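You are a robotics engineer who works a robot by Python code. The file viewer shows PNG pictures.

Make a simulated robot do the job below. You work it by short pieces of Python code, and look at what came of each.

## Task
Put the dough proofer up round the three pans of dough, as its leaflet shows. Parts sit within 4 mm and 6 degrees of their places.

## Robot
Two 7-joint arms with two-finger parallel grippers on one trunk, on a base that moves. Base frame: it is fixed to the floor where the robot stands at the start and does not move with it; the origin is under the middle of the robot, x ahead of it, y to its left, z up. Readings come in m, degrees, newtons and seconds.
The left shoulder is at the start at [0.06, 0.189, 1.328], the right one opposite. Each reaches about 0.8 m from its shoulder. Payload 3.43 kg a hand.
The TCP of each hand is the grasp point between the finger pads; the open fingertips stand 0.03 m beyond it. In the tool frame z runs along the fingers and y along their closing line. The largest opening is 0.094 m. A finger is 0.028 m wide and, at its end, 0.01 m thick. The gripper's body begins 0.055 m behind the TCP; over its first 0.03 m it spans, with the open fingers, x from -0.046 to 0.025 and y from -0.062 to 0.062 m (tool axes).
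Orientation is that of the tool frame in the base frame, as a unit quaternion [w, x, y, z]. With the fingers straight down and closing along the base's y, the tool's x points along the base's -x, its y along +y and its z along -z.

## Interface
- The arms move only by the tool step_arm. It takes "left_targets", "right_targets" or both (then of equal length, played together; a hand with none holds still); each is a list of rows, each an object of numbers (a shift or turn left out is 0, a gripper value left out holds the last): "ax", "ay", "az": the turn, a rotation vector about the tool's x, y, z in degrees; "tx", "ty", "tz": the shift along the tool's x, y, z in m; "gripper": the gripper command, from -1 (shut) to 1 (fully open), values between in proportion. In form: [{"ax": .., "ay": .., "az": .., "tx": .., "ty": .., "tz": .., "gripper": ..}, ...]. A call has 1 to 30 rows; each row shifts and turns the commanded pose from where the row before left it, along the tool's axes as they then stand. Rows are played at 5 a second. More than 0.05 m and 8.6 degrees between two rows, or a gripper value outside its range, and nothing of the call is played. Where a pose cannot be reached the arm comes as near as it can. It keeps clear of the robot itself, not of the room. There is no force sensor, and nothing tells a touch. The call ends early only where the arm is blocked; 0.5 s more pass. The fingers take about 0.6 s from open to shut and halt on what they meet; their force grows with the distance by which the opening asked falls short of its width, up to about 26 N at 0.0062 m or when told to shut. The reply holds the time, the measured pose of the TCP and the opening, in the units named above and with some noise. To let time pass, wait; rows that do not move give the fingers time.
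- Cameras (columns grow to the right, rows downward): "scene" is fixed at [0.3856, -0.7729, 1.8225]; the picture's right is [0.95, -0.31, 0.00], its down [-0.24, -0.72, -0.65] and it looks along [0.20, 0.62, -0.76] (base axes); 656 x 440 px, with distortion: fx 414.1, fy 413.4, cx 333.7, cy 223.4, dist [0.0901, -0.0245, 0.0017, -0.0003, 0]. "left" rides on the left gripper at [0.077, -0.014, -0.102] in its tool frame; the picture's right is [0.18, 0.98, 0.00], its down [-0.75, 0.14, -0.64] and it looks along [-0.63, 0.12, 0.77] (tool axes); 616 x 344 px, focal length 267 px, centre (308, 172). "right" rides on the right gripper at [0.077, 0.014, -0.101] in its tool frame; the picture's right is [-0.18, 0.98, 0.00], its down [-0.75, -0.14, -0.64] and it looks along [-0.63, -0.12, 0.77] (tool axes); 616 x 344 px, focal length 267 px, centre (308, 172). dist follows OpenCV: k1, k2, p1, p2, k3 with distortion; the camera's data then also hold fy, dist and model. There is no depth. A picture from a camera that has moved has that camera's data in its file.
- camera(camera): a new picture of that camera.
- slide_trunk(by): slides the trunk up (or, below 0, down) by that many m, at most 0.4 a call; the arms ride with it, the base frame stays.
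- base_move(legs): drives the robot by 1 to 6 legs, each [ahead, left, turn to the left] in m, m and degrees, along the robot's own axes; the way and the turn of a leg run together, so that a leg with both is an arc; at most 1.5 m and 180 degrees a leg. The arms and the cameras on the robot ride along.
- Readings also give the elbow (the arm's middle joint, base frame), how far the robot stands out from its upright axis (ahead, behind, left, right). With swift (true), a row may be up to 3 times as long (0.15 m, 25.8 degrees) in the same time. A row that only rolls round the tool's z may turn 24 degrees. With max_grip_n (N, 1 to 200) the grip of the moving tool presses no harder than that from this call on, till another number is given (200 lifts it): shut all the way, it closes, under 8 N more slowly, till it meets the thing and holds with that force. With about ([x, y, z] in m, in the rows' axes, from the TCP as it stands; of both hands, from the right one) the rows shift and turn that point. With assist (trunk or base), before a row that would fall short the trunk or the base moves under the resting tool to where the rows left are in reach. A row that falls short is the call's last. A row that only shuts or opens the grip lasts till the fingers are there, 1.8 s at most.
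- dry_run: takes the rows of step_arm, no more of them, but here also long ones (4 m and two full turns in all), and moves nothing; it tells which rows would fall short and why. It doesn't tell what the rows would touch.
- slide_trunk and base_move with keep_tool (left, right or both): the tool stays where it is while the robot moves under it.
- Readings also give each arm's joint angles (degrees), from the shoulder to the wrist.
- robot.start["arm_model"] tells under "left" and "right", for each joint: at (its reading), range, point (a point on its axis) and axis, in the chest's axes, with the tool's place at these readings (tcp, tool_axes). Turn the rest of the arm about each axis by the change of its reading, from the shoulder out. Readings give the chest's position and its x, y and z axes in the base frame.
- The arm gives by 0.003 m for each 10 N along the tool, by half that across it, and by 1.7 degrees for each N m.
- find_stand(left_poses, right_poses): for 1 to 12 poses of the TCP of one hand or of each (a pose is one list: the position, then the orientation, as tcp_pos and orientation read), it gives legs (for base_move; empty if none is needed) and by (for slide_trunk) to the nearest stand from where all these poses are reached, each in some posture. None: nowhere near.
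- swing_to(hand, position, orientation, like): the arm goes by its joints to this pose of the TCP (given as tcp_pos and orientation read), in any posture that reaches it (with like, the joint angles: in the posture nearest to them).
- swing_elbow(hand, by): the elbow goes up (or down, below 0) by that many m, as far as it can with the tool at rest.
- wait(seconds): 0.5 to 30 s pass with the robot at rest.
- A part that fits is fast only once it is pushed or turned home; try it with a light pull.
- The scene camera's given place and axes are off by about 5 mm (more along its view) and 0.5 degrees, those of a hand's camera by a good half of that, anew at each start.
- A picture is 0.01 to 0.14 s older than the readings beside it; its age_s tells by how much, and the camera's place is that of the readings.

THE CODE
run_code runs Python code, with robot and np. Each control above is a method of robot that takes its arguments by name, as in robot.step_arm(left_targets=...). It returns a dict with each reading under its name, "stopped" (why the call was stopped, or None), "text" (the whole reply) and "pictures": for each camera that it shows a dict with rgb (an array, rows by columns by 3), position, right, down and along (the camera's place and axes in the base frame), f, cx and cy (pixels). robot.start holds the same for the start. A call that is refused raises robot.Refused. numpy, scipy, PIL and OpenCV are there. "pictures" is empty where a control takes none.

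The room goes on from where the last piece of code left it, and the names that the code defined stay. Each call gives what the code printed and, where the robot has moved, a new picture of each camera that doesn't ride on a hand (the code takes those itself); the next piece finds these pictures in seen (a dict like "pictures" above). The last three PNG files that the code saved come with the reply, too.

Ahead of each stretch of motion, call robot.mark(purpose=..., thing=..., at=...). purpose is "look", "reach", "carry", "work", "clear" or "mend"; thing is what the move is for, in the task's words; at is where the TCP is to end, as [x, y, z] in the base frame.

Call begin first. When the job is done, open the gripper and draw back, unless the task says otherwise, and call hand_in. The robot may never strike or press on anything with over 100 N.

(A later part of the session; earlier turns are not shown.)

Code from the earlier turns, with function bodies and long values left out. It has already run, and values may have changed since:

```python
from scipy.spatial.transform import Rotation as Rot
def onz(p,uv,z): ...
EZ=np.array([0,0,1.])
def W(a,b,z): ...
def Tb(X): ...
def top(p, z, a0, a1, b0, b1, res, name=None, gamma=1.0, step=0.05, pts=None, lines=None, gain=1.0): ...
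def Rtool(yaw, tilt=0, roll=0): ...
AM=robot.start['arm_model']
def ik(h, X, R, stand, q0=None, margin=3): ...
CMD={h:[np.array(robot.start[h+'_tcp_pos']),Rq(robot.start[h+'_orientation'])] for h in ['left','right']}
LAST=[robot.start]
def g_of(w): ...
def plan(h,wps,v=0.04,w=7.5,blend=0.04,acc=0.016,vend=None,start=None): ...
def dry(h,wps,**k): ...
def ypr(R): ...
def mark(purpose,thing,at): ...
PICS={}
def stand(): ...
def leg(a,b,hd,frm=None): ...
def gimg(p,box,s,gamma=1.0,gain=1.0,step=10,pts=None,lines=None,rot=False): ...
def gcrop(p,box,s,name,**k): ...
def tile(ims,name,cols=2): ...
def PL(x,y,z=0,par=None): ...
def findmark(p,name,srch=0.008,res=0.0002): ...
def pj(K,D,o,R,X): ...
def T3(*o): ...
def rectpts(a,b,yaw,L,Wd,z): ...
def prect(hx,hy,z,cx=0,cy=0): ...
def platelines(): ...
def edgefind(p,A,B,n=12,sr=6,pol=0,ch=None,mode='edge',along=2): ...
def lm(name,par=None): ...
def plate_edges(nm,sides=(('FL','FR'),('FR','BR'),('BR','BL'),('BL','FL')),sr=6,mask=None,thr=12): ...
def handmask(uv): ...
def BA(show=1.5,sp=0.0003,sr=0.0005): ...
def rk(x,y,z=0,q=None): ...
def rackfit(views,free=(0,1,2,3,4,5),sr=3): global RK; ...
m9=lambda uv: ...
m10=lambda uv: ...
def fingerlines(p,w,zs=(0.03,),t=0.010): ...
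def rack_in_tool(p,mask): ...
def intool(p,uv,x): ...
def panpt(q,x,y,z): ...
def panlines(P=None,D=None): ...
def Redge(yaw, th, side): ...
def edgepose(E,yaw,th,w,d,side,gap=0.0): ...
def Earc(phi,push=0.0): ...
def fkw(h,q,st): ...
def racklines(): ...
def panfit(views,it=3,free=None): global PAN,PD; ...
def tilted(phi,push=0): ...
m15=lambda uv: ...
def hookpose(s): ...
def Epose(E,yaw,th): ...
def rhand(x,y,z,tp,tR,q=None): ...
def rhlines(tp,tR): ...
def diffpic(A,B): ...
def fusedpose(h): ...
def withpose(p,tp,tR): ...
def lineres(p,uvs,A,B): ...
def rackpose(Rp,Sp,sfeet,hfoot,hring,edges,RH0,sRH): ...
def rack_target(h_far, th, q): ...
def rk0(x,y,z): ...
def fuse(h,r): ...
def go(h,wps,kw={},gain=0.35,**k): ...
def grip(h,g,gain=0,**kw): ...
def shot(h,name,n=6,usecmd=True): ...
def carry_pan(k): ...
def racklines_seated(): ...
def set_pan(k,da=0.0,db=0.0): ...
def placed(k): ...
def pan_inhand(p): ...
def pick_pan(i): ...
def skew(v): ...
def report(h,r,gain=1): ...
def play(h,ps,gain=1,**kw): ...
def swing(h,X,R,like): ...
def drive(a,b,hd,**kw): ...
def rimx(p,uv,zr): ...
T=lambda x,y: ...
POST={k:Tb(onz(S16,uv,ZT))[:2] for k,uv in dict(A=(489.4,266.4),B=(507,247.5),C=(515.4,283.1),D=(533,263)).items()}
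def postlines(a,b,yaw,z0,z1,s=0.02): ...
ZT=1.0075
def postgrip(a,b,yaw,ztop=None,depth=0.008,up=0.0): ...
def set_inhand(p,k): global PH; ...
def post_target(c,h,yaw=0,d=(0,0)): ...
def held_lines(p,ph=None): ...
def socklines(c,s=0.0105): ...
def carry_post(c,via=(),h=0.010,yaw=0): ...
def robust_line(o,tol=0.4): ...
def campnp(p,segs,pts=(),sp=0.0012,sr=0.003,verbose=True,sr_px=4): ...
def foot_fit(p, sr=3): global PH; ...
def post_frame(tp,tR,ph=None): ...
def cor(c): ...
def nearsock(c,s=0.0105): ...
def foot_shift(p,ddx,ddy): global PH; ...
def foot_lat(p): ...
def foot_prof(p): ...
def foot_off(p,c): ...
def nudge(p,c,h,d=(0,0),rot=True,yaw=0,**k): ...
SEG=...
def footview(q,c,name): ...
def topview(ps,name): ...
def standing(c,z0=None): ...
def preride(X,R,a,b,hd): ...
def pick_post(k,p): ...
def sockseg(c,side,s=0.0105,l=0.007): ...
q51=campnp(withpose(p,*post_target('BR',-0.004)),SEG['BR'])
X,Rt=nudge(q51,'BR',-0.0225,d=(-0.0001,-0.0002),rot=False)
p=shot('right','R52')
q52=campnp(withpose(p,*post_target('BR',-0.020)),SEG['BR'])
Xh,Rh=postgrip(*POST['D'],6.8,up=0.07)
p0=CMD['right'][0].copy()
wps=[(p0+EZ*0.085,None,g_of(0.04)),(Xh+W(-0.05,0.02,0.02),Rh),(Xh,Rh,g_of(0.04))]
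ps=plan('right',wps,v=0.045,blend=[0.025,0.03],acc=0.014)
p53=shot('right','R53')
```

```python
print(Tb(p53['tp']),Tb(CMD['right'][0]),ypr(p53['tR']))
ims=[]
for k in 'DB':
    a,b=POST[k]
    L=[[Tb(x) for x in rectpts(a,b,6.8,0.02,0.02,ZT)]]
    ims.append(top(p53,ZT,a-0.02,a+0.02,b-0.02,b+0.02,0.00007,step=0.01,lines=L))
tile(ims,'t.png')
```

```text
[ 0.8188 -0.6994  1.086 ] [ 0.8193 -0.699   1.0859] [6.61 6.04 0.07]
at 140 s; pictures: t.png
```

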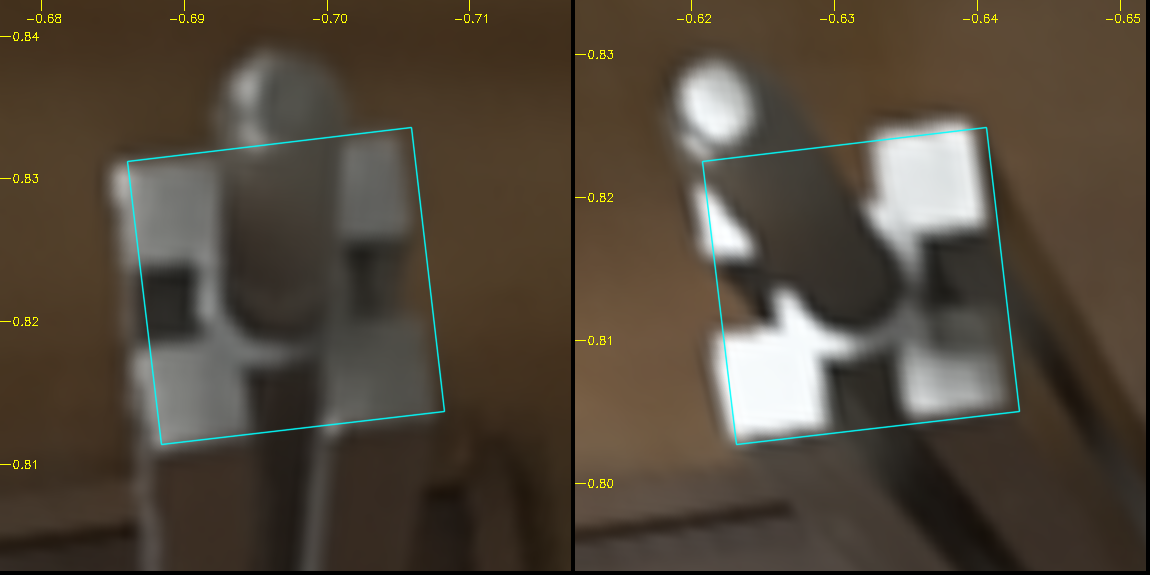

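```python
POST['D']=np.array([0.8223,-0.6964]);POST['B']=np.array([0.8141,-0.6312])
mark('reach','post',postgrip(*POST['D'],6.8)[0])
gD=pick_post('D',p53)
for A,B,_,_ in SEG['FL']: print(Tb(A)-Tb(PL(0,0,0)),Tb(B)-Tb(PL(0,0,0)))
topview([PICS['gC'],gD],'tv.png')
```

```text
right t 142.5 stop None tcp [ 0.8226 -0.6959  1.0166] [6.58 6.27 0.1 ] err mm [1.  0.4 0.1] deg [ 0.13 -0.25 -0.21] w 0.0365 q [104, 71, 15, 39, 3, 49, -22]
right t 143.1 stop None tcp [ 0.823  -0.6958  1.0164] [6.59 6.07 0.01] err mm [ 0.9  0.4 -0.1] deg [ 0.01 -0.04 -0.21] w 0.0196 q [104, 72, 15, 39, 3, 49, -22]
{'top': array([0.0012, 0.    , 0.0089]), 'ax': array([0.1053, 0.    , 0.9944])}
[-0.1134 -0.0003  0.    ] [-0.1139  0.1597  0.    ]
[-0.113  -0.1403  0.    ] [-0.1132 -0.0603  0.    ]
[-0.1105  0.1629  0.    ] [-0.0405  0.1631  0.    ]
[-0.1095 -0.1635  0.    ] [-0.0495 -0.1634  0.    ]
at 143 s; pictures: scene, tv.png
```

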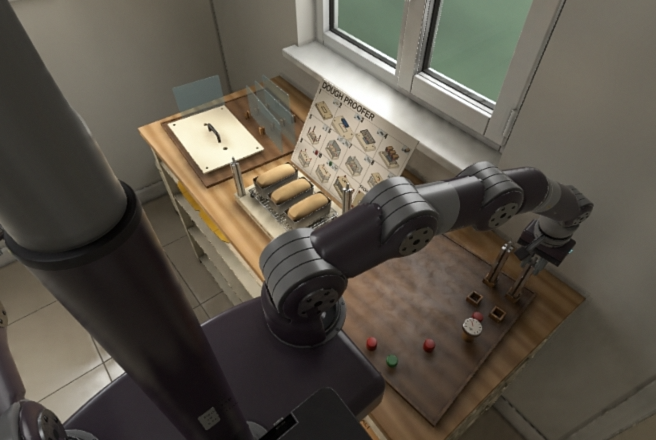

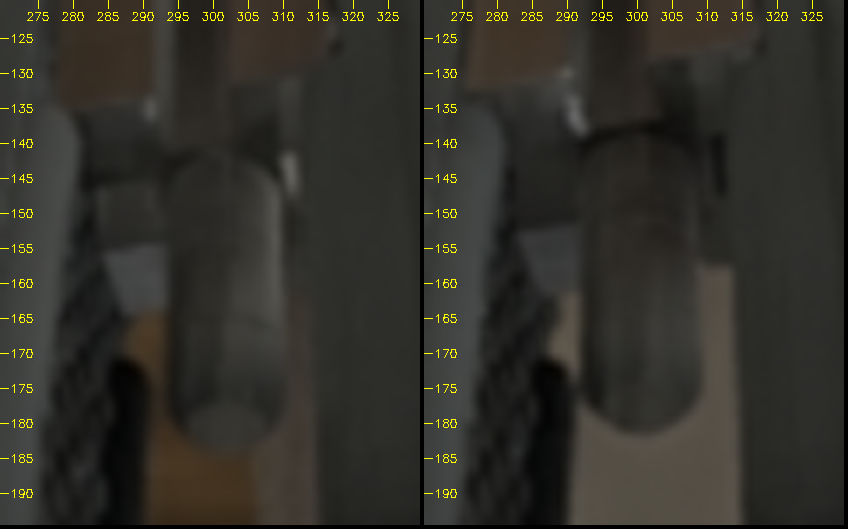

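```python
SEG['FR']=[(PL(-0.1134,-0.16),PL(-0.1134,-0.05),None,0),(PL(-0.1134,0.0),PL(-0.1134,0.12),None,0),(PL(-0.1105,-0.1632),PL(-0.04,-0.1632),None,0),(PL(-0.1105,0.1632),PL(-0.05,0.1632),None,0)]
carry_post('FR',via=[(0.765,-0.70,None)],h=0.008)
p=shot('right','R54')
q54=campnp(withpose(p,*post_target('FR',0.008)),SEG['FR'])
foot_off(q54,'FR');footview(q54,'FR','fv.png');print(foot_lat(q54));foot_prof(q54)
gcrop(q54,(150,0,616,130),3,'r.png',step=50,lines=[[A,B] for A,B,_,_ in SEG['FR']])
```

```text
25 rows; every row is in reach
right t 148.4 stop None tcp [ 0.4474 -0.233   1.0491] [0.06 6.22 0.1 ] err mm [ 1.3  2.5 -0.3] deg [ 0.1  -0.17 -0.11] w 0.0196 q [26, 25, 45, 86, -15, 22, 78]
pnp dev [ 0.9  2.6 -0.1] [ 0.06 -0.02  0.  ] res [(5, np.float64(0.01)), (9, np.float64(0.01))] []
foot - socket mm [0.96 2.77 7.93] post turn [ 0.06 -0.02  0.  ]
{'R': -1.19, 'gR': -1.13, 'gL': -0.96, 'L': -0.79}
t    [-4.0, -3.5, -3.0, -2.5, -2.0, -1.5, -1.0, -0.5, 0.0, 0.5, 1.0, 1.5, 2.0, 2.5, 3.0, 3.5, 4.0, 4.5, 5.0, 5.5, 6.0, 6.5, 7.0]
-0.006 [117, 92, 93, 114, 136, 143, 143, 141, 141, 141, 142, 143, 144, 144, 145, 146, 147, 147, 146, 142, 137, 132, 126]
0 [102, 80, 74, 75, 75, 74, 73, 70, 68, 67, 66, 66, 71, 81, 92, 101, 105, 108, 111, 114, 117, 120, 122]
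0.006 [98, 75, 84, 111, 135, 142, 141, 139, 139, 138, 138, 138, 138, 137, 138, 138, 138, 138, 140, 141, 140, 140, 141]
at 148 s; pictures: scene, fv.png, r.png
```

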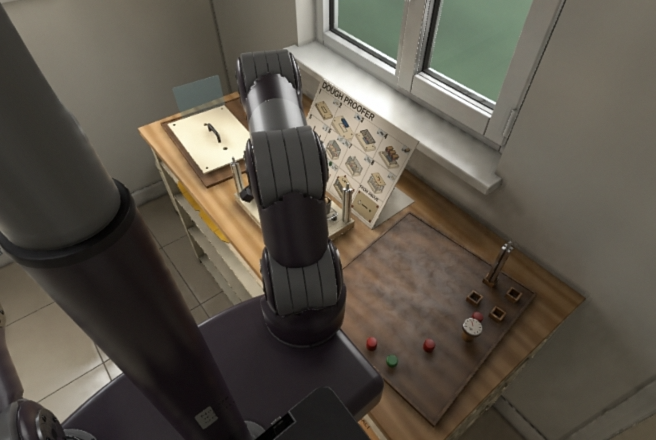

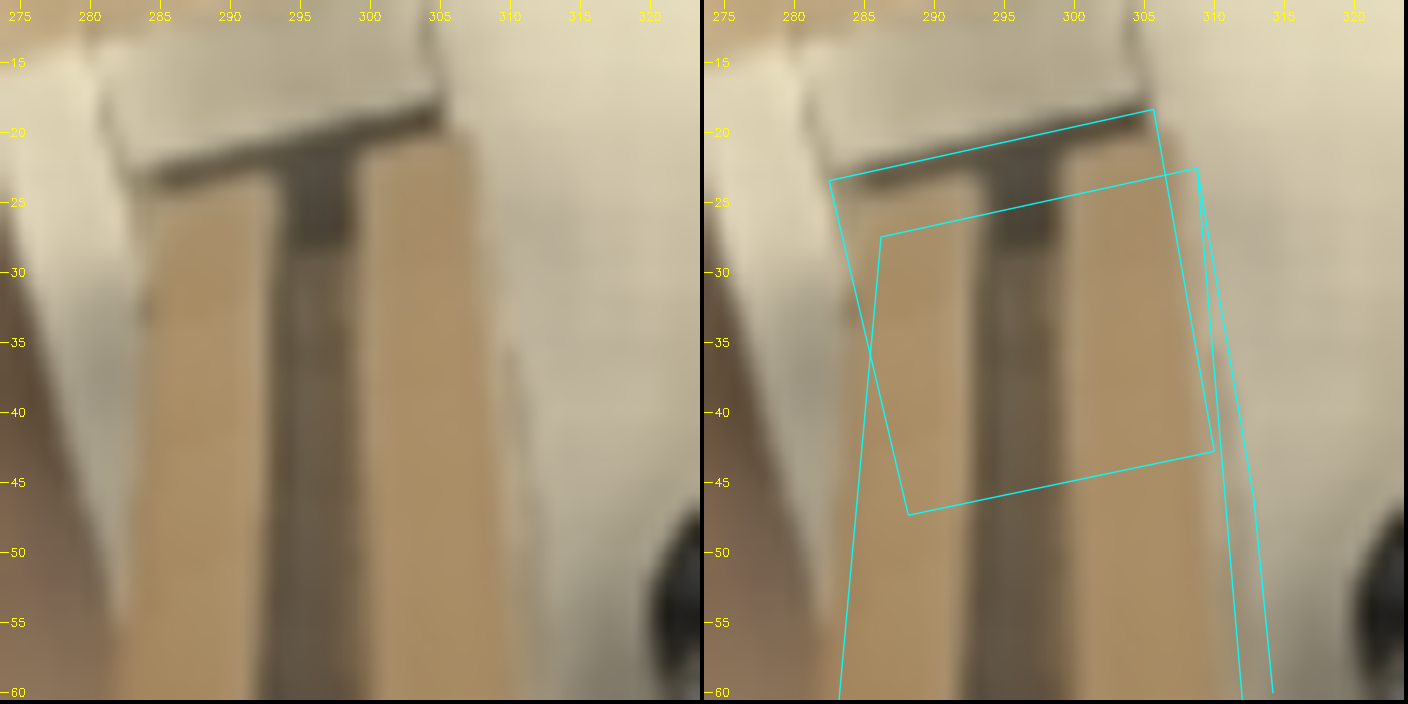

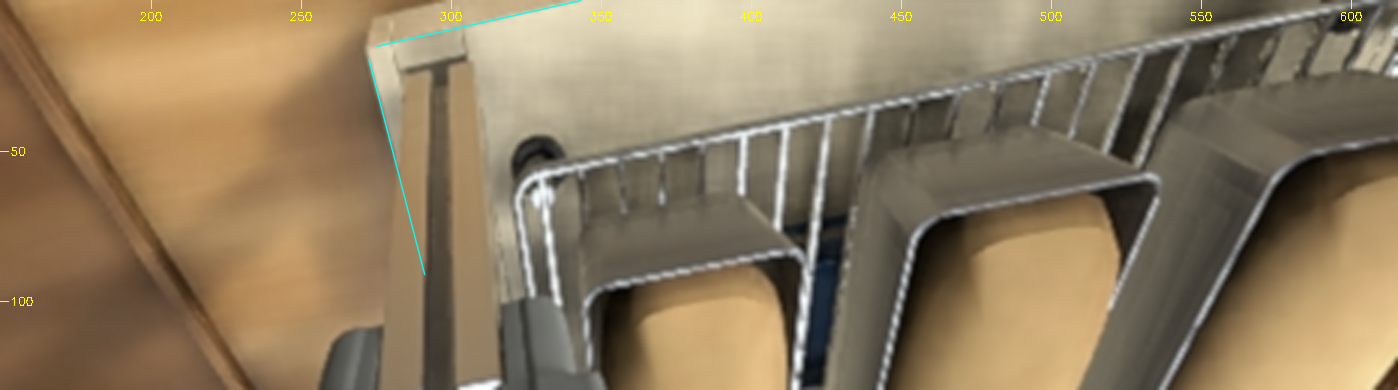

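```python
foot_shift(q54,-0.0025,-0.00105)
foot_off(q54,'FR')
X,Rt=nudge(q54,'FR',0.002,d=(-0.0002,0))
print(Tb(X-CMD['right'][0])*1000, np.degrees(Rot.from_matrix(Rt@CMD['right'][1].T).as_rotvec()))
go('right',[(X,Rt)],v=0.004,acc=0.004,gain=0)
p=shot('right','R55')
SEG['FR']=[(PL(-0.1134,-0.16),PL(-0.1134,-0.10),None,0),(PL(-0.1105,-0.1632),PL(-0.07,-0.1632),None,0)]
q55=campnp(withpose(p,*post_target('FR',0.002)),SEG['FR'])
foot_off(q55,'FR');footview(q55,'FR','fv.png');print(foot_lat(q55));foot_prof(q55)
```

```text
foot - socket mm [-1.53  1.71  7.95] post turn [-0.34  0.93  0.01]
[-1.2493 -2.6583 -5.926 ] [ 0.6479 -0.7506 -0.0084]
right t 149.1 stop None tcp [ 0.4465 -0.237   1.0446] [-0.02  7.07  0.27] err mm [ 0.6 -0.6  1.3] deg [-0.07 -0.07 -0.1 ] w 0.0196 q [26, 24, 47, 86, -18, 20, 81]
pnp dev [ 0.2 -0.8  0.2] [-0.07 -0.01  0.1 ] res [(7, np.float64(-0.07)), (11, np.float64(-0.01))] []
foot - socket mm [ 0.25 -1.01  2.15] post turn [-0.07 -0.01  0.1 ]
{'R': 0.58, 'gR': 0.21, 'gL': 0.2, 'L': 0.84}
t    [-4.0, -3.5, -3.0, -2.5, -2.0, -1.5, -1.0, -0.5, 0.0, 0.5, 1.0, 1.5, 2.0, 2.5, 3.0, 3.5, 4.0, 4.5, 5.0, 5.5, 6.0, 6.5, 7.0]
-0.006 [160, 160, 161, 158, 139, 106, 84, 84, 103, 123, 136, 141, 142, 141, 140, 140, 140, 140, 140, 141, 142, 142, 145]
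0 [154, 156, 159, 155, 136, 107, 81, 70, 69, 70, 69, 68, 66, 65, 64, 63, 64, 68, 77, 85, 90, 91, 91]
0.006 [168, 169, 169, 166, 143, 98, 65, 69, 104, 134, 142, 144, 144, 144, 143, 143, 143, 143, 144, 145, 144, 144, 146]
at 149 s; pictures: scene, fv.png
```

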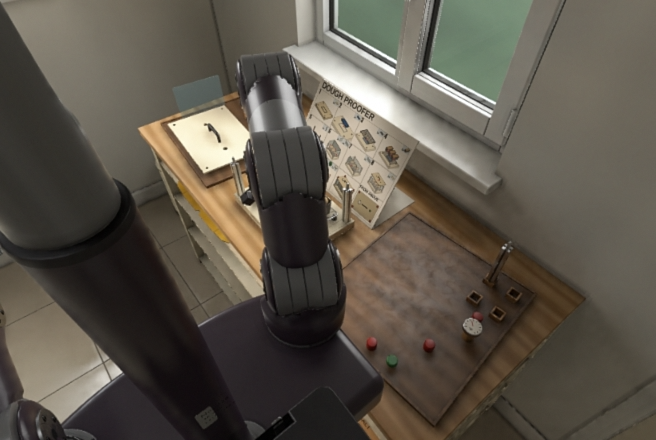

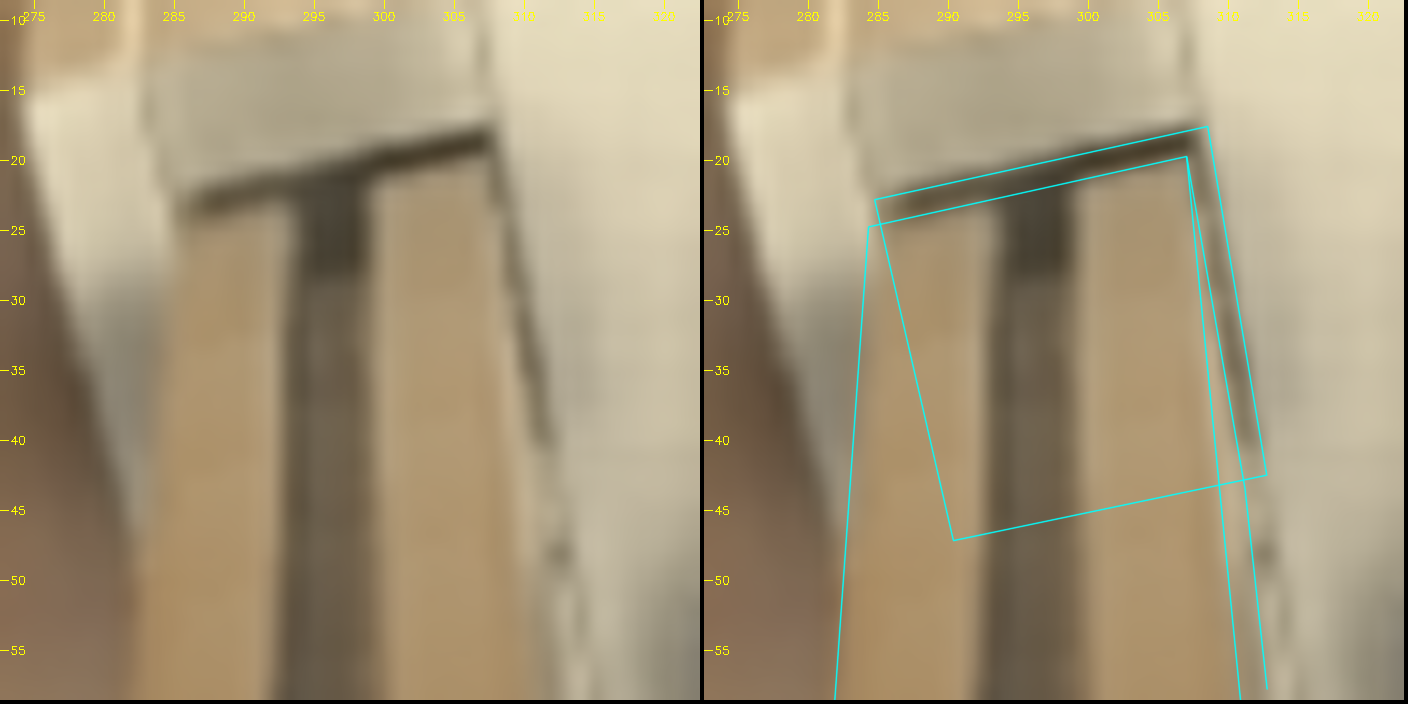

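```python
foot_shift(q55,0,0.0002)
d=(0.0,-0.0003)
X1,Rt=nudge(q55,'FR',0.0010,d=d,rot=False);X2,_=nudge(q55,'FR',-0.004,d=d,rot=False)
go('right',[(X1,Rt),(X2,Rt)],v=0.002,acc=0.002,blend=0.0003,gain=0)
p=shot('right','R56')
q56=campnp(withpose(p,*post_target('FR',-0.004)),SEG['FR'])
foot_off(q56,'FR');footview(q56,'FR','fv.png');print(foot_lat(q56));print(Tb(p['tp']-PICS['R55']['tp'])*1000)
```

```text
right t 150.4 stop None tcp [ 0.4452 -0.2357  1.0382] [-0.02  7.08  0.28] err mm [-0.4  0.2  1.1] deg [-0.06 -0.08 -0.1 ] w 0.0196 q [26, 25, 47, 85, -19, 20, 82]
pnp dev [-0.5 -0.5 -0.1] [-0.02  0.03 -0.02] res [(8, np.float64(0.0)), (11, np.float64(-0.01))] []
foot - socket mm [-0.59 -0.6  -4.07] post turn [-0.02  0.03 -0.02]
{'R': 0.29, 'gR': 0.04, 'gL': 0.04, 'L': 0.83}
[-0.7592  0.9085 -6.2722]
at 150 s; pictures: scene, fv.png
```

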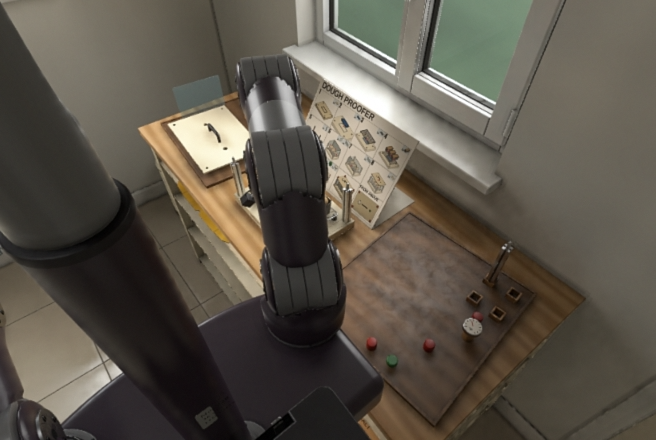

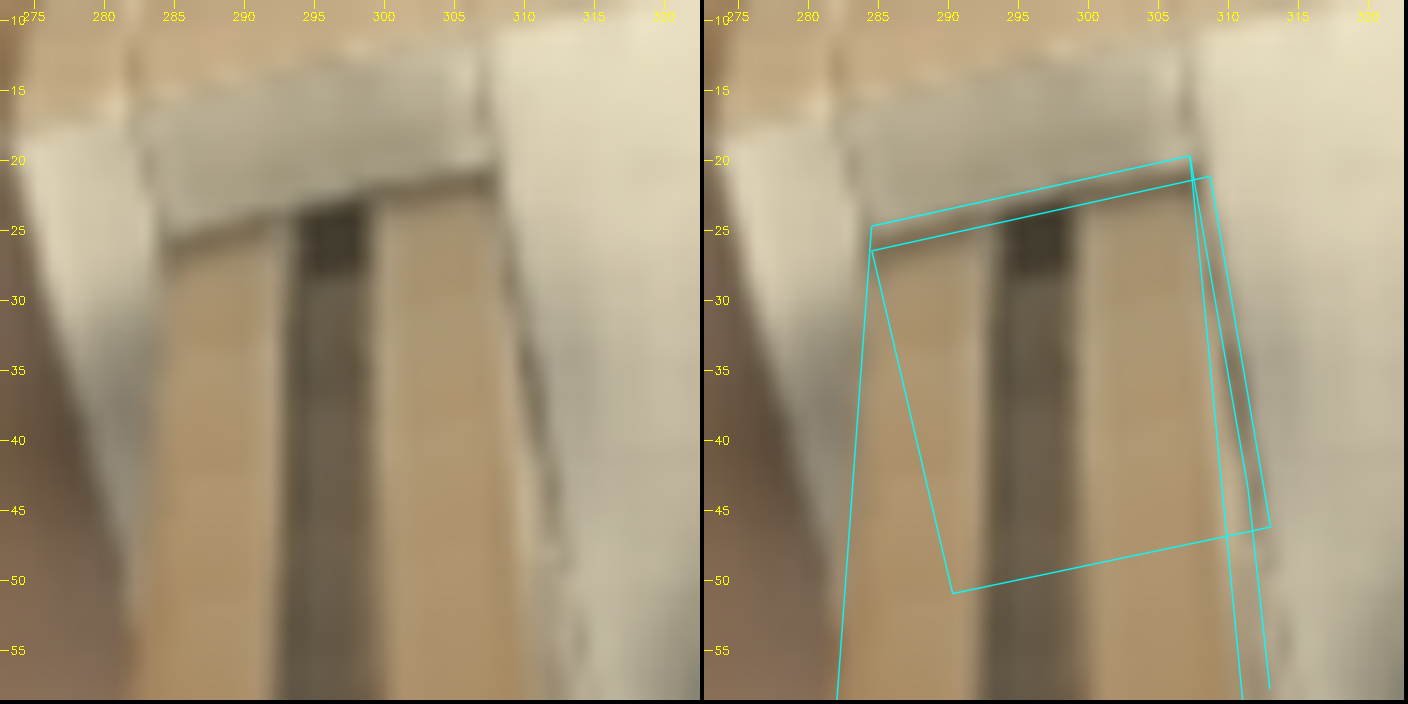

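```python
X,Rt=nudge(q56,'FR',-0.0222,d=(-0.0003,-0.0003),rot=False)
go('right',[(X,Rt)],v=0.008,acc=0.005,gain=0)
p=shot('right','R57')
q57=campnp(withpose(p,*post_target('FR',-0.020)),SEG['FR'])
foot_off(q57,'FR');footview(q57,'FR','fv.png');print(Tb(p['tp']-PICS['R56']['tp'])*1000)
Xh,Rh=postgrip(*POST['B'],6.8,up=0.07)
p0=CMD['right'][0].copy()
wps=[(p0+EZ*0.085,None,g_of(0.04)),(Xh+W(-0.05,0.02,0.02),Rh),(Xh,Rh,g_of(0.04))]
dry('right',wps,blend=[0.025,0.03])
```

```text
right t 151.5 stop None tcp [ 0.4463 -0.2348  1.0205] [-0.02  7.04  0.16] err mm [0.3 0.8 1.5] deg [-0.18 -0.04 -0.11] w 0.0196 q [26, 28, 48, 83, -20, 18, 84]
pnp dev [-1.1 -0.4 -0.2] [-0.01  0.04 -0.03] res [(10, np.float64(0.01)), (11, np.float64(-0.01))] []
foot - socket mm [ -1.17  -0.41 -20.22] post turn [-0.01  0.04 -0.03]
[  0.6577   0.5876 -17.9023]
18 rows; every row is in reach
at 152 s; pictures: scene, fv.png
```

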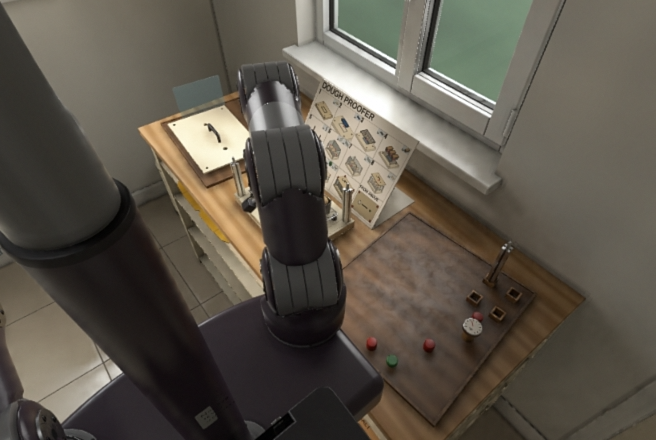

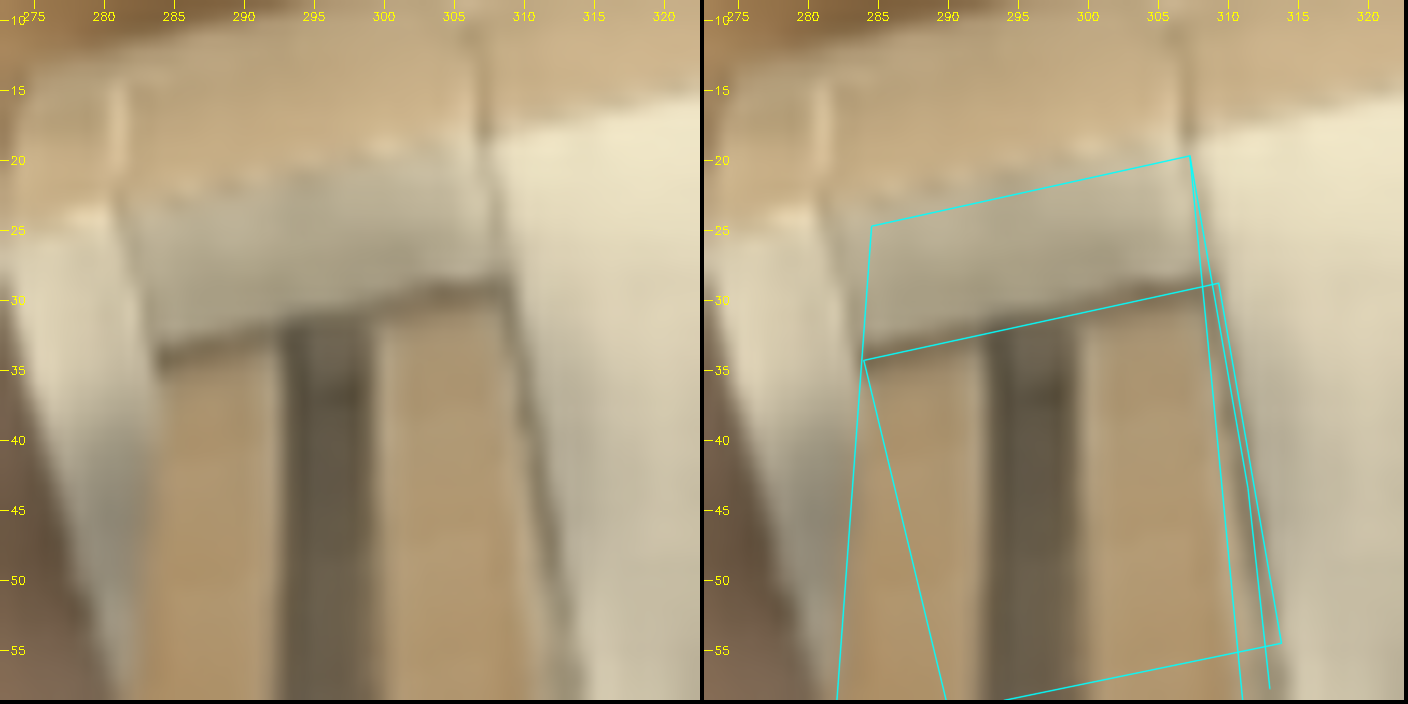

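```python
mark('clear','post',p0+EZ*0.085)
grip('right',g_of(0.04))
ps=plan('right',wps,v=0.045,blend=[0.025,0.03],acc=0.014)
mark('reach','post',postgrip(*POST['B'],6.8)[0])
play('right',ps,gain=0.35)
p58=shot('right','R58')
a,b=POST['B']
L=[[Tb(x) for x in rectpts(a,b,6.8,0.02,0.02,ZT)]]
top(p58,ZT,a-0.02,a+0.02,b-0.02,b+0.02,0.00007,'t.png',step=0.01,lines=L)
print(Tb(p58['tp']),Tb(CMD['right'][0]))
```

```text
right t 152.3 stop None tcp [ 0.4463 -0.2344  1.0205] [0.04 7.02 0.13] err mm [0.4 1.1 1.5] deg [-0.21 -0.02 -0.06] w 0.0406 q [26, 28, 48, 83, -20, 18, 83]
right t 156.2 stop None tcp [ 0.8141 -0.6316  1.0849] [6.55 5.83 0.08] err mm [ 0.9 -0.3 -0.5] deg [ 0.06  0.17 -0.24] w 0.0406 q [97, 56, 18, 52, 2, 48, -15]
[ 0.814  -0.6316  1.085 ] [ 0.8139 -0.6315  1.0851]
at 156 s; pictures: scene, t.png
```

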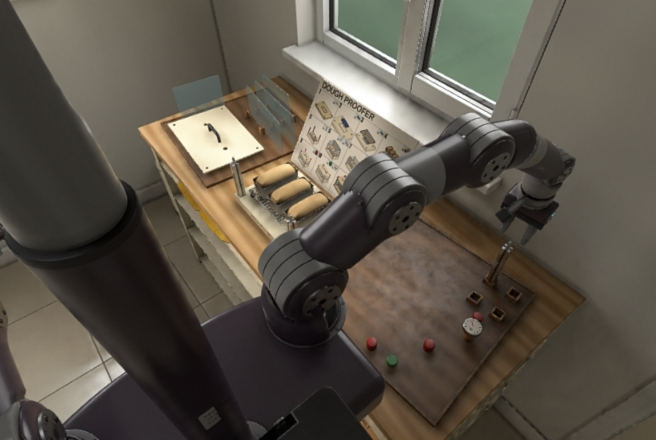

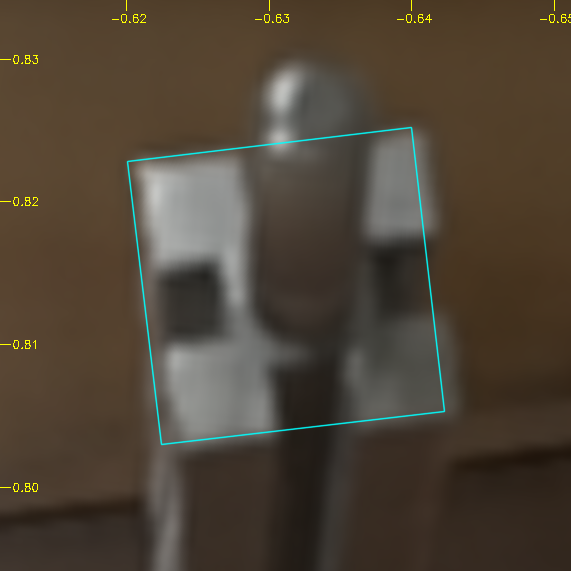

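```python
POST['B']=np.array([0.8139,-0.6322])
gB=pick_post('B',p58)
S=shot('scene','S58',n=10)
gcrop(S,(130,60,330,210),6,'s.png',step=20)
for j in robot.start['arm_model']['right']['joints'] if 'joints' in robot.start['arm_model']['right'] else []: print(j)
print(robot.start['arm_model']['right'].keys() if hasattr(robot.start['arm_model']['right'],'keys') else robot.start['arm_model']['right'])
```

```text
right t 157.8 stop None tcp [ 0.8129 -0.6321  1.0164] [6.52 5.97 0.06] err mm [-0.3  0.  -0. ] deg [ 0.06  0.04 -0.27] w 0.0365 q [97, 65, 18, 48, 2, 43, -16]
right t 158.4 stop None tcp [ 0.8137 -0.6319  1.0166] [ 6.62  5.83 -0.  ] err mm [0.6 0.2 0.1] deg [-0.03  0.16 -0.17] w 0.0195 q [97, 65, 18, 48, 2, 43, -16]
{'top': array([0.0005, 0.    , 0.009 ]), 'ax': array([0.103 , 0.    , 0.9947])}
dict_keys(['at', 'range', 'point', 'axis', 'slides', 'tcp', 'tool_axes'])
at 158 s; pictures: scene, s.png
```

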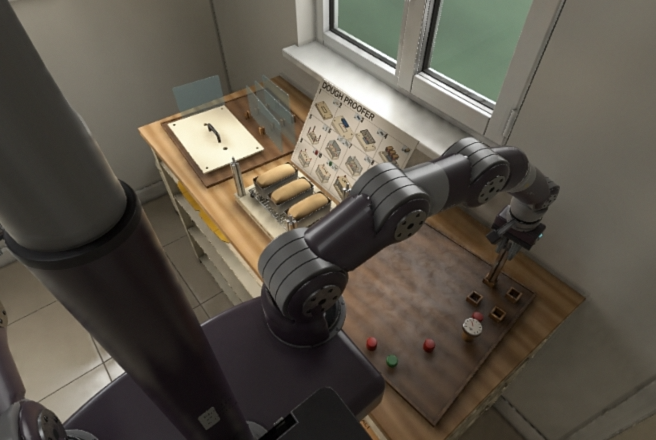

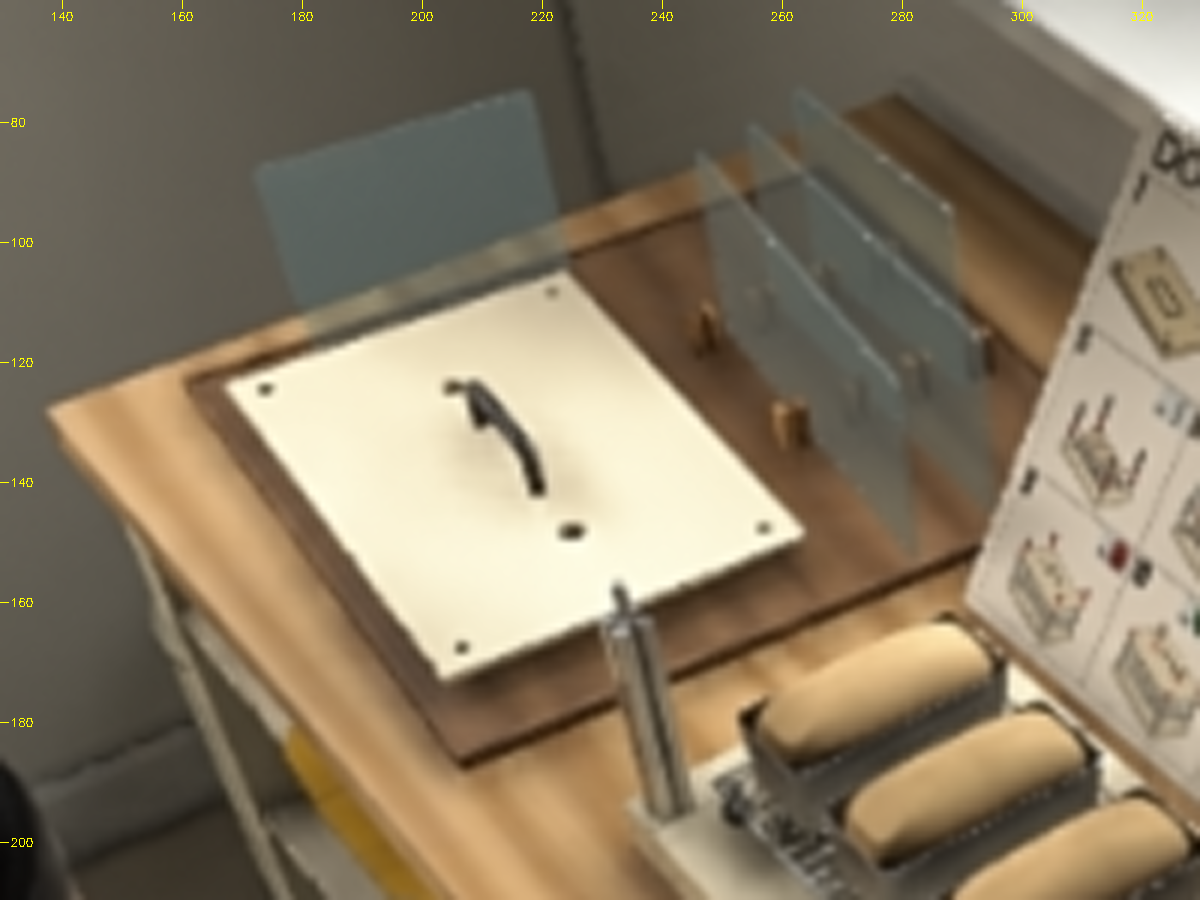

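```python
print(AM['right']['range'],AM['left']['range'])
for z in (0.98,0.99,1.0):
    print(z,[Tb(onz(S,uv,z))[:2].round(3).tolist() for uv in [(246,85),(280,125),(255,80),(292.5,118),(262,74.5),(288,95.5),(172.5,88.5),(218,74.5)]])
print([Tb(onz(S,uv,0.858))[:2].round(3).tolist() for uv in [(282.5,153),(295,145)]])
print([(k,Tb(p['position']).round(2).tolist()) for k,p in PICS.items() if k[0]=='L'])
tile([gimg(PICS[k],(0,0,616,344),1.5,step=50,rot=True) for k in ['L0','L1','L2','R37']],'t.png',cols=2)
```

```text
[[-129.0, 129.0], [-18.0, 155.0], [-26.0, 95.0], [2.0, 147.0], [-164.0, 164.0], [-115.0, 55.0], [-172.0, 172.0]] [[-129.0, 129.0], [-18.0, 155.0], [-26.0, 95.0], [2.0, 147.0], [-164.0, 164.0], [-115.0, 55.0], [-172.0, 172.0]]
0.98 [[0.714, 0.446], [0.677, 0.165], [0.759, 0.456], [0.733, 0.172], [0.801, 0.473], [0.799, 0.295], [0.49, 0.582], [0.668, 0.572]]
0.99 [[0.707, 0.431], [0.67, 0.153], [0.751, 0.44], [0.725, 0.16], [0.792, 0.457], [0.79, 0.281], [0.485, 0.565], [0.661, 0.555]]
1.0 [[0.699, 0.415], [0.663, 0.141], [0.743, 0.425], [0.717, 0.148], [0.784, 0.442], [0.782, 0.268], [0.481, 0.548], [0.654, 0.538]]
[[0.676, 0.169], [0.738, 0.179]]
[('L0', [0.45, -0.03, 1.21]), ('L1', [0.57, -0.08, 1.14]), ('L2', [0.2, 0.2, 1.14])]
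at 158 s; pictures: t.png
```

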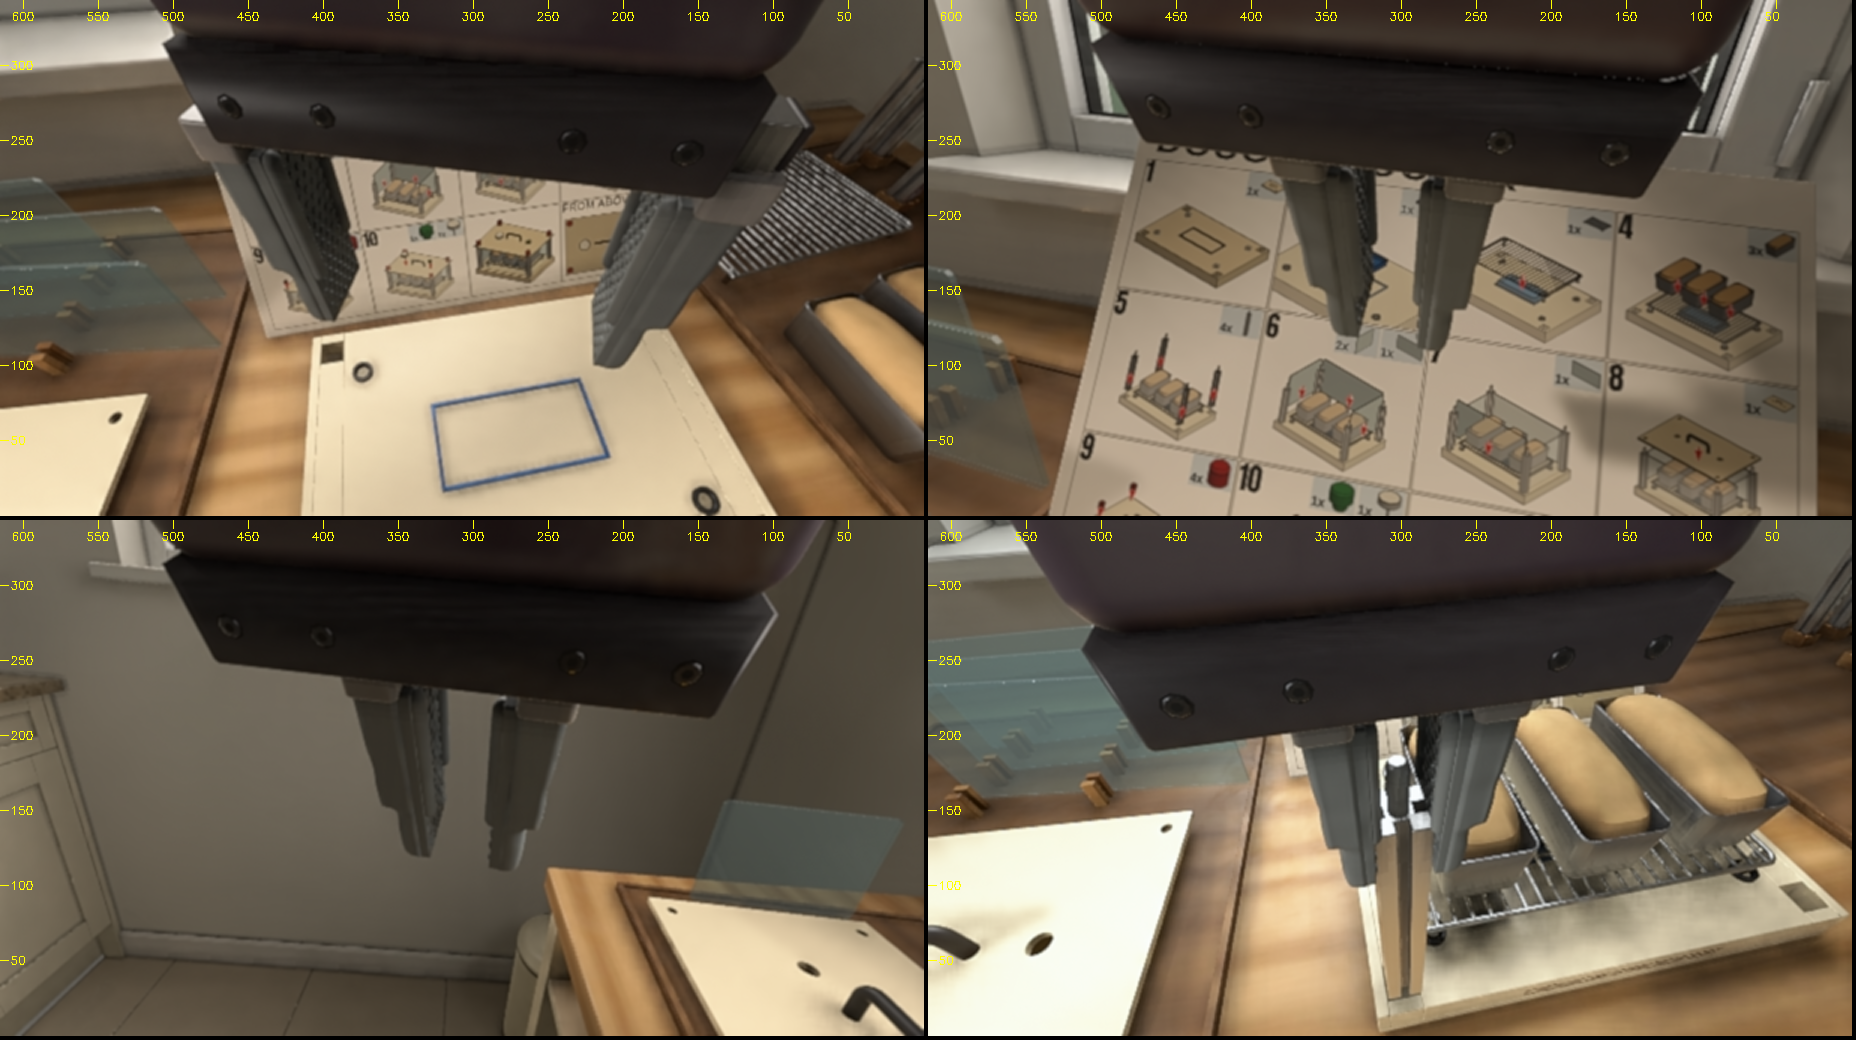

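```python
print(AM['right']['slides'], {k:v for k,v in LAST[0].items() if 'trunk' in k or 'chest' in k})
print(robot.start['text'][:1500])
def panel_poses(tilt):
    P={}
    P['P1']=(W(0.699,0.335,0.995),Rtool(82.5,tilt));P['P2']=(W(0.749,0.344,0.995),Rtool(85,tilt))
    P['P3']=(W(0.80,0.384,0.995),Rtool(89,tilt));P['P4']=(W(0.579,0.577,0.995),Rtool(-3,tilt))
    for nm,(a,b,y) in dict(back=(0.636,-0.06,90),front=(0.4455,-0.06,90),left=(0.54,0.055,0),right=(0.54,-0.235,0)).items():
        P[nm+'H']=(W(a,b,1.18),Rtool(y,tilt));P[nm]=(W(a,b,1.02),Rtool(y,tilt))
    P['BL']=post_target('BL',0.0)
    return P
PP=panel_poses(25)
for cz in (1.323,1.42):
  for bs in (-0.3,-0.15,0.0,0.15):
    out=[]
    for k,(X,R) in PP.items():
        best=min((ik('right',X,R,(0.076,bs-0.06,90,cz),q0) for q0 in ([60,50,20,80,0,30,0],[110,50,20,80,0,30,60],[110,50,20,80,0,30,-60])),key=lambda s:s[1])
        out.append(f"{k}:{best[1]:.0f}")
    print(cz,bs,' '.join(out))
```

```text
[False, False, False, False, False, False, False] {'trunk travel left (down, up)': [-0.895, 0.095], 'chest position': [0.2933, -0.5596, 1.3235], 'chest axes': [[-0.3539, 0.9353, -0.001], [-0.9353, -0.3539, 0.0018], [0.0013, 0.0016, 1.0]]}
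time: 0.0
left_tcp_pos: [0.5154, 0.143, 1.1106]
left_orientation: [0.0, 0.001, 1.0, 0.0]
left_width: 0.0941
left_joint angles: [-5.6, 46.4, 5.3, 90.2, 0.0, 38.0, 5.6]
left_elbow: [0.3233, 0.1607, 1.5061]
right_tcp_pos: [0.2943, -0.4606, 1.1978]
right_orientation: [-0.002, 0.0, 1.0, 0.0]
right_width: 0.0939
right_joint angles: [49.5, 13.5, 22.2, 104.8, 0.0, 39.5, -49.5]
right_elbow: [0.161, -0.3095, 1.5923]
trunk travel left (down, up): [-0.9, 0.09]
robot x, y, heading: [-0.0033, -0.0023, -0.1]
stands out: [0.561, 0.23, 0.259, 0.523]
chest position: [0.0028, -0.001, 1.3283]
chest axes: [[1.0, 0.0, -0.0016], [0.0, 1.0, 0.0009], [0.0016, -0.0009, 1.0]]
1.323 -0.3 P1:102 P2:137 P3:196 P4:283 backH:0 back:0 frontH:0 front:0 leftH:0 left:0 rightH:0 right:0 BL:0
1.323 -0.15 P1:6 P2:45 P3:103 P4:160 backH:0 back:0 frontH:0 front:0 leftH:0 left:0 rightH:0 right:0 BL:0
1.323 0.0 P1:0 P2:0 P3:30 P4:42 backH:0 back:0 frontH:8 front:9 leftH:0 left:0 rightH:64 right:64 BL:0
1.323 0.15 P1:0 P2:0 P3:0 P4:0 backH:16 back:16 frontH:110 front:110 leftH:0 left:0 rightH:164 right:164 BL:0
1.42 -0.3 P1:128 P2:162 P3:220 P4:304 backH:0 back:0 frontH:0 front:0 leftH:0 left:0 rightH:0 right:0 BL:0
1.42 -0.15 P1:33 P2:71 P3:128 P4:182 backH:0 back:0 frontH:0 front:0 leftH:0 left:0 rightH:0 right:0 BL:0
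1.42 0.0 P1:0 P2:0 P3:56 P4:67 backH:0 back:0 frontH:8 front:9 leftH:0 left:0 rightH:64 right:64 BL:0
1.42 0.15 P1:0 P2:0 P3:9 P4:0 backH:16 back:17 frontH:110 front:110 leftH:0 left:0 rightH:164 right:164 BL:0
at 158 s; pictures: none, as the robot has not moved
```

```python
def scan(PP,keys,st):
    out=[]
    for k in keys:
        X,R=PP[k]
        best=min((ik('right',X,R,st,q0) for q0 in ([60,50,20,80,0,30,0],[110,50,20,80,0,30,60],[110,50,20,80,0,30,-60])),key=lambda s:s[1])
        out.append(f"{k}:{best[1]:.0f}{best[0].astype(int).tolist()}")
    print(st,'\n   '.join(out))
PP=panel_poses(25)
PP['P3H']=(PP['P3'][0]+W(-0.02,0,0.16),PP['P3'][1]);PP['P4H']=(PP['P4'][0]+W(0,0,0.16),PP['P4'][1]);PP['P2H']=(PP['P2'][0]+W(0,0,0.10),PP['P2'][1])
PP['ride']=(W(0.58,0.055,1.21),PP['BL'][1])
scan(PP,['ride','BL','P3','P3H','P4','P4H','leftH','left'],(0.076,0.07,90,1.323))
scan(PP,['P1','P2','P2H','rightH','right','backH','back','frontH','front'],(0.076,-0.12,90,1.323))
```

```text
(0.076, 0.07, 90, 1.323) ride:0[104, 6, 19, 119, 3, 31, -16]
   BL:0[102, 34, 31, 99, 6, 11, -18]
   P3:0[72, 86, 4, 35, 31, 52, -90]
   P3H:3[72, 66, -12, 70, 30, 52, -88]
   P4:0[27, 64, 27, 47, -39, 38, 96]
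   P4H:0[27, 46, 17, 64, -32, 47, 87]
   leftH:0[111, 4, 17, 144, -46, -12, 26]
   left:0[111, 25, 50, 118, -14, -37, -8]
(0.076, -0.12, 90, 1.323) P1:0[54, 70, 20, 44, 34, 33, -73]
   P2:0[56, 98, -7, 24, 25, 51, -65]
   P2H:0[56, 75, 2, 39, 25, 51, -65]
   rightH:24[126, -15, 53, 111, -132, -16, 99]
   right:24[126, -6, 92, 77, -70, -12, 37]
   backH:0[103, 29, 7, 109, -145, -46, 50]
   back:0[103, 54, 9, 104, -127, -31, 27]
   frontH:0[115, -15, 43, 129, 36, 40, -147]
   front:0[115, 37, 33, 129, -71, -24, -47]
at 158 s; pictures: none, as the robot has not moved
```

```python
PP={}
PP['BL']=post_target('BL',0.0);PP['BLh']=(PP['BL'][0]+W(-0.03,0,0.17),PP['BL'][1])
PP['P3']=(W(0.80,0.419,0.993),Rtool(89,15));PP['P3H']=(W(0.80,0.419,1.07),Rtool(89,15));PP['P3HH']=(W(0.72,0.35,1.18),Rtool(89,15))
PP['P4']=(W(0.614,0.575,0.993),Rtool(-3,15));PP['P4H']=(W(0.614,0.575,1.15),Rtool(-3,15))
for nm,(a,b,y) in dict(left=(0.575,0.055,0),right=(0.575,-0.235,0)).items():
    PP[nm+'H']=(W(a,b,1.18),Rtool(y,15));PP[nm]=(W(a,b,1.02),Rtool(y,15))
scan(PP,['BLh','BL','P3','P3H','P3HH','P4','P4H','leftH','left'],(0.076,0.14,90,1.323))
scan(PP,['BLh','BL','P3','P3H','P3HH','P4','P4H','leftH','left'],(0.076,0.17,90,1.36))
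scan(PP,['rightH','right'],(0.076,-0.2,90,1.323))
```

```text
(0.076, 0.14, 90, 1.323) BLh:0[114, 13, 17, 108, 4, 36, -27]
   BL:0[112, 36, 30, 94, 8, 15, -30]
   P3:0[73, 84, 2, 39, 18, 52, -82]
   P3H:3[73, 78, -12, 58, 18, 52, -82]
   P3HH:0[78, 35, 17, 79, 20, 48, -90]
   P4:0[38, 58, 26, 60, -25, 30, 76]
   P4H:0[38, 41, 16, 74, -19, 42, 68]
   leftH:0[119, 1, 34, 113, 22, 19, -49]
   left:0[119, 37, 27, 114, -31, -14, 2]
(0.076, 0.17, 90, 1.36) BLh:0[118, 18, 20, 105, 5, 31, -33]
   BL:0[116, 42, 32, 87, 10, 14, -36]
   P3:0[76, 89, 2, 36, 19, 50, -86]
   P3H:0[76, 73, 7, 46, 19, 51, -86]
   P3HH:0[81, 36, 20, 79, 21, 44, -96]
   P4:0[40, 57, 36, 56, -29, 25, 79]
   P4H:0[40, 39, 23, 77, -22, 34, 70]
   leftH:0[124, 2, 46, 102, 27, 18, -59]
   left:0[124, 45, 27, 107, -34, -15, 0]
(0.076, -0.2, 90, 1.323) rightH:0[110, -1, 33, 118, 19, 16, -37]
   right:0[110, 31, 36, 113, -19, -15, -1]
at 158 s; pictures: none, as the robot has not moved
```

```python
ST1=(0.076,0.14,90)
Xb,Rb=post_target('BL',0.0)
Xr,Rr=preride(Xb+W(-0.055,0,0.165),Rb,*ST1)
p0=CMD['right'][0].copy()
wps=[(p0+EZ*0.04,None,None,0.015),(W(0.76,-0.65,1.17),None),(Xr,Rr)]
print(Tb(Xr));dry('right',wps,blend=[0.015,0.05])
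print(stand(),leg(*ST1))
```

```text
[ 0.58   -0.7142  1.2065]
13 rows; every row is in reach
[ 0.0762 -0.6293 90.    ] [0.7692544737351044, 0.0001930921039233812, 0.0]
at 158 s; pictures: scene
```

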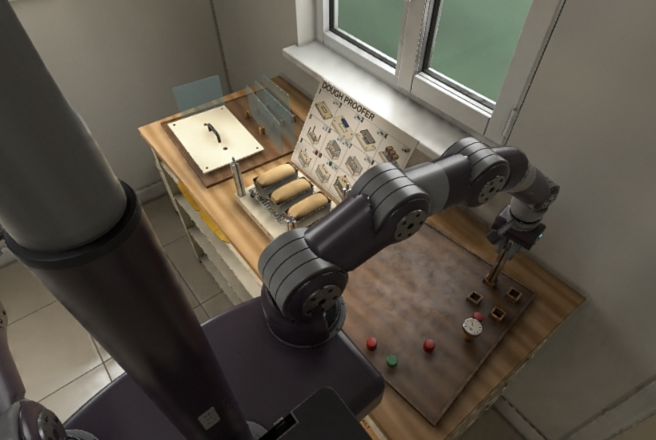

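```python
mark('carry','post',post_target('BL',-0.018)[0])
go('right',wps,v=0.045,blend=[0.015,0.05],acc=0.013)
p59=shot('right','R59')
drive(*ST1)
p60=shot('right','R60');S60=shot('scene','S60',n=10)
tile([gimg(p,(0,0,616,344),1.6,step=50,rot=True) for p in (p59,p60)],'t.png',cols=1)
```

```text
right t 161.5 stop None tcp [ 0.5796 -0.7142  1.2072] [ 0.37  5.85 -0.1 ] err mm [-0.4  0.   0.7] deg [-0.1   0.07  0.18] w 0.0195 q [116, 2, 33, 104, 4, 36, -30]
drive stop None False stand [ 0.074  0.149 89.7  ] chest [0.0772 0.1513 1.3231] turn [-0.47 -0.45]
left t 165.7 stop None tcp [-0.1006  0.8199  1.0906] [110.19  28.07   0.11] err mm [-1.6  0.5 -0.8] deg [-0.05 -0.08  0.08] w 0.0198 q [-4, 63, 0, 71, -30, 23, 50]
right t 165.7 stop None tcp [0.582  0.0595 1.208 ] [-0.15  5.86 -0.17] err mm [ 0.9 -0.3  1.1] deg [-0.16  0.05  0.11] w 0.0195 q [117, 2, 33, 103, 5, 36, -31]
at 166 s; pictures: scene, t.png
```

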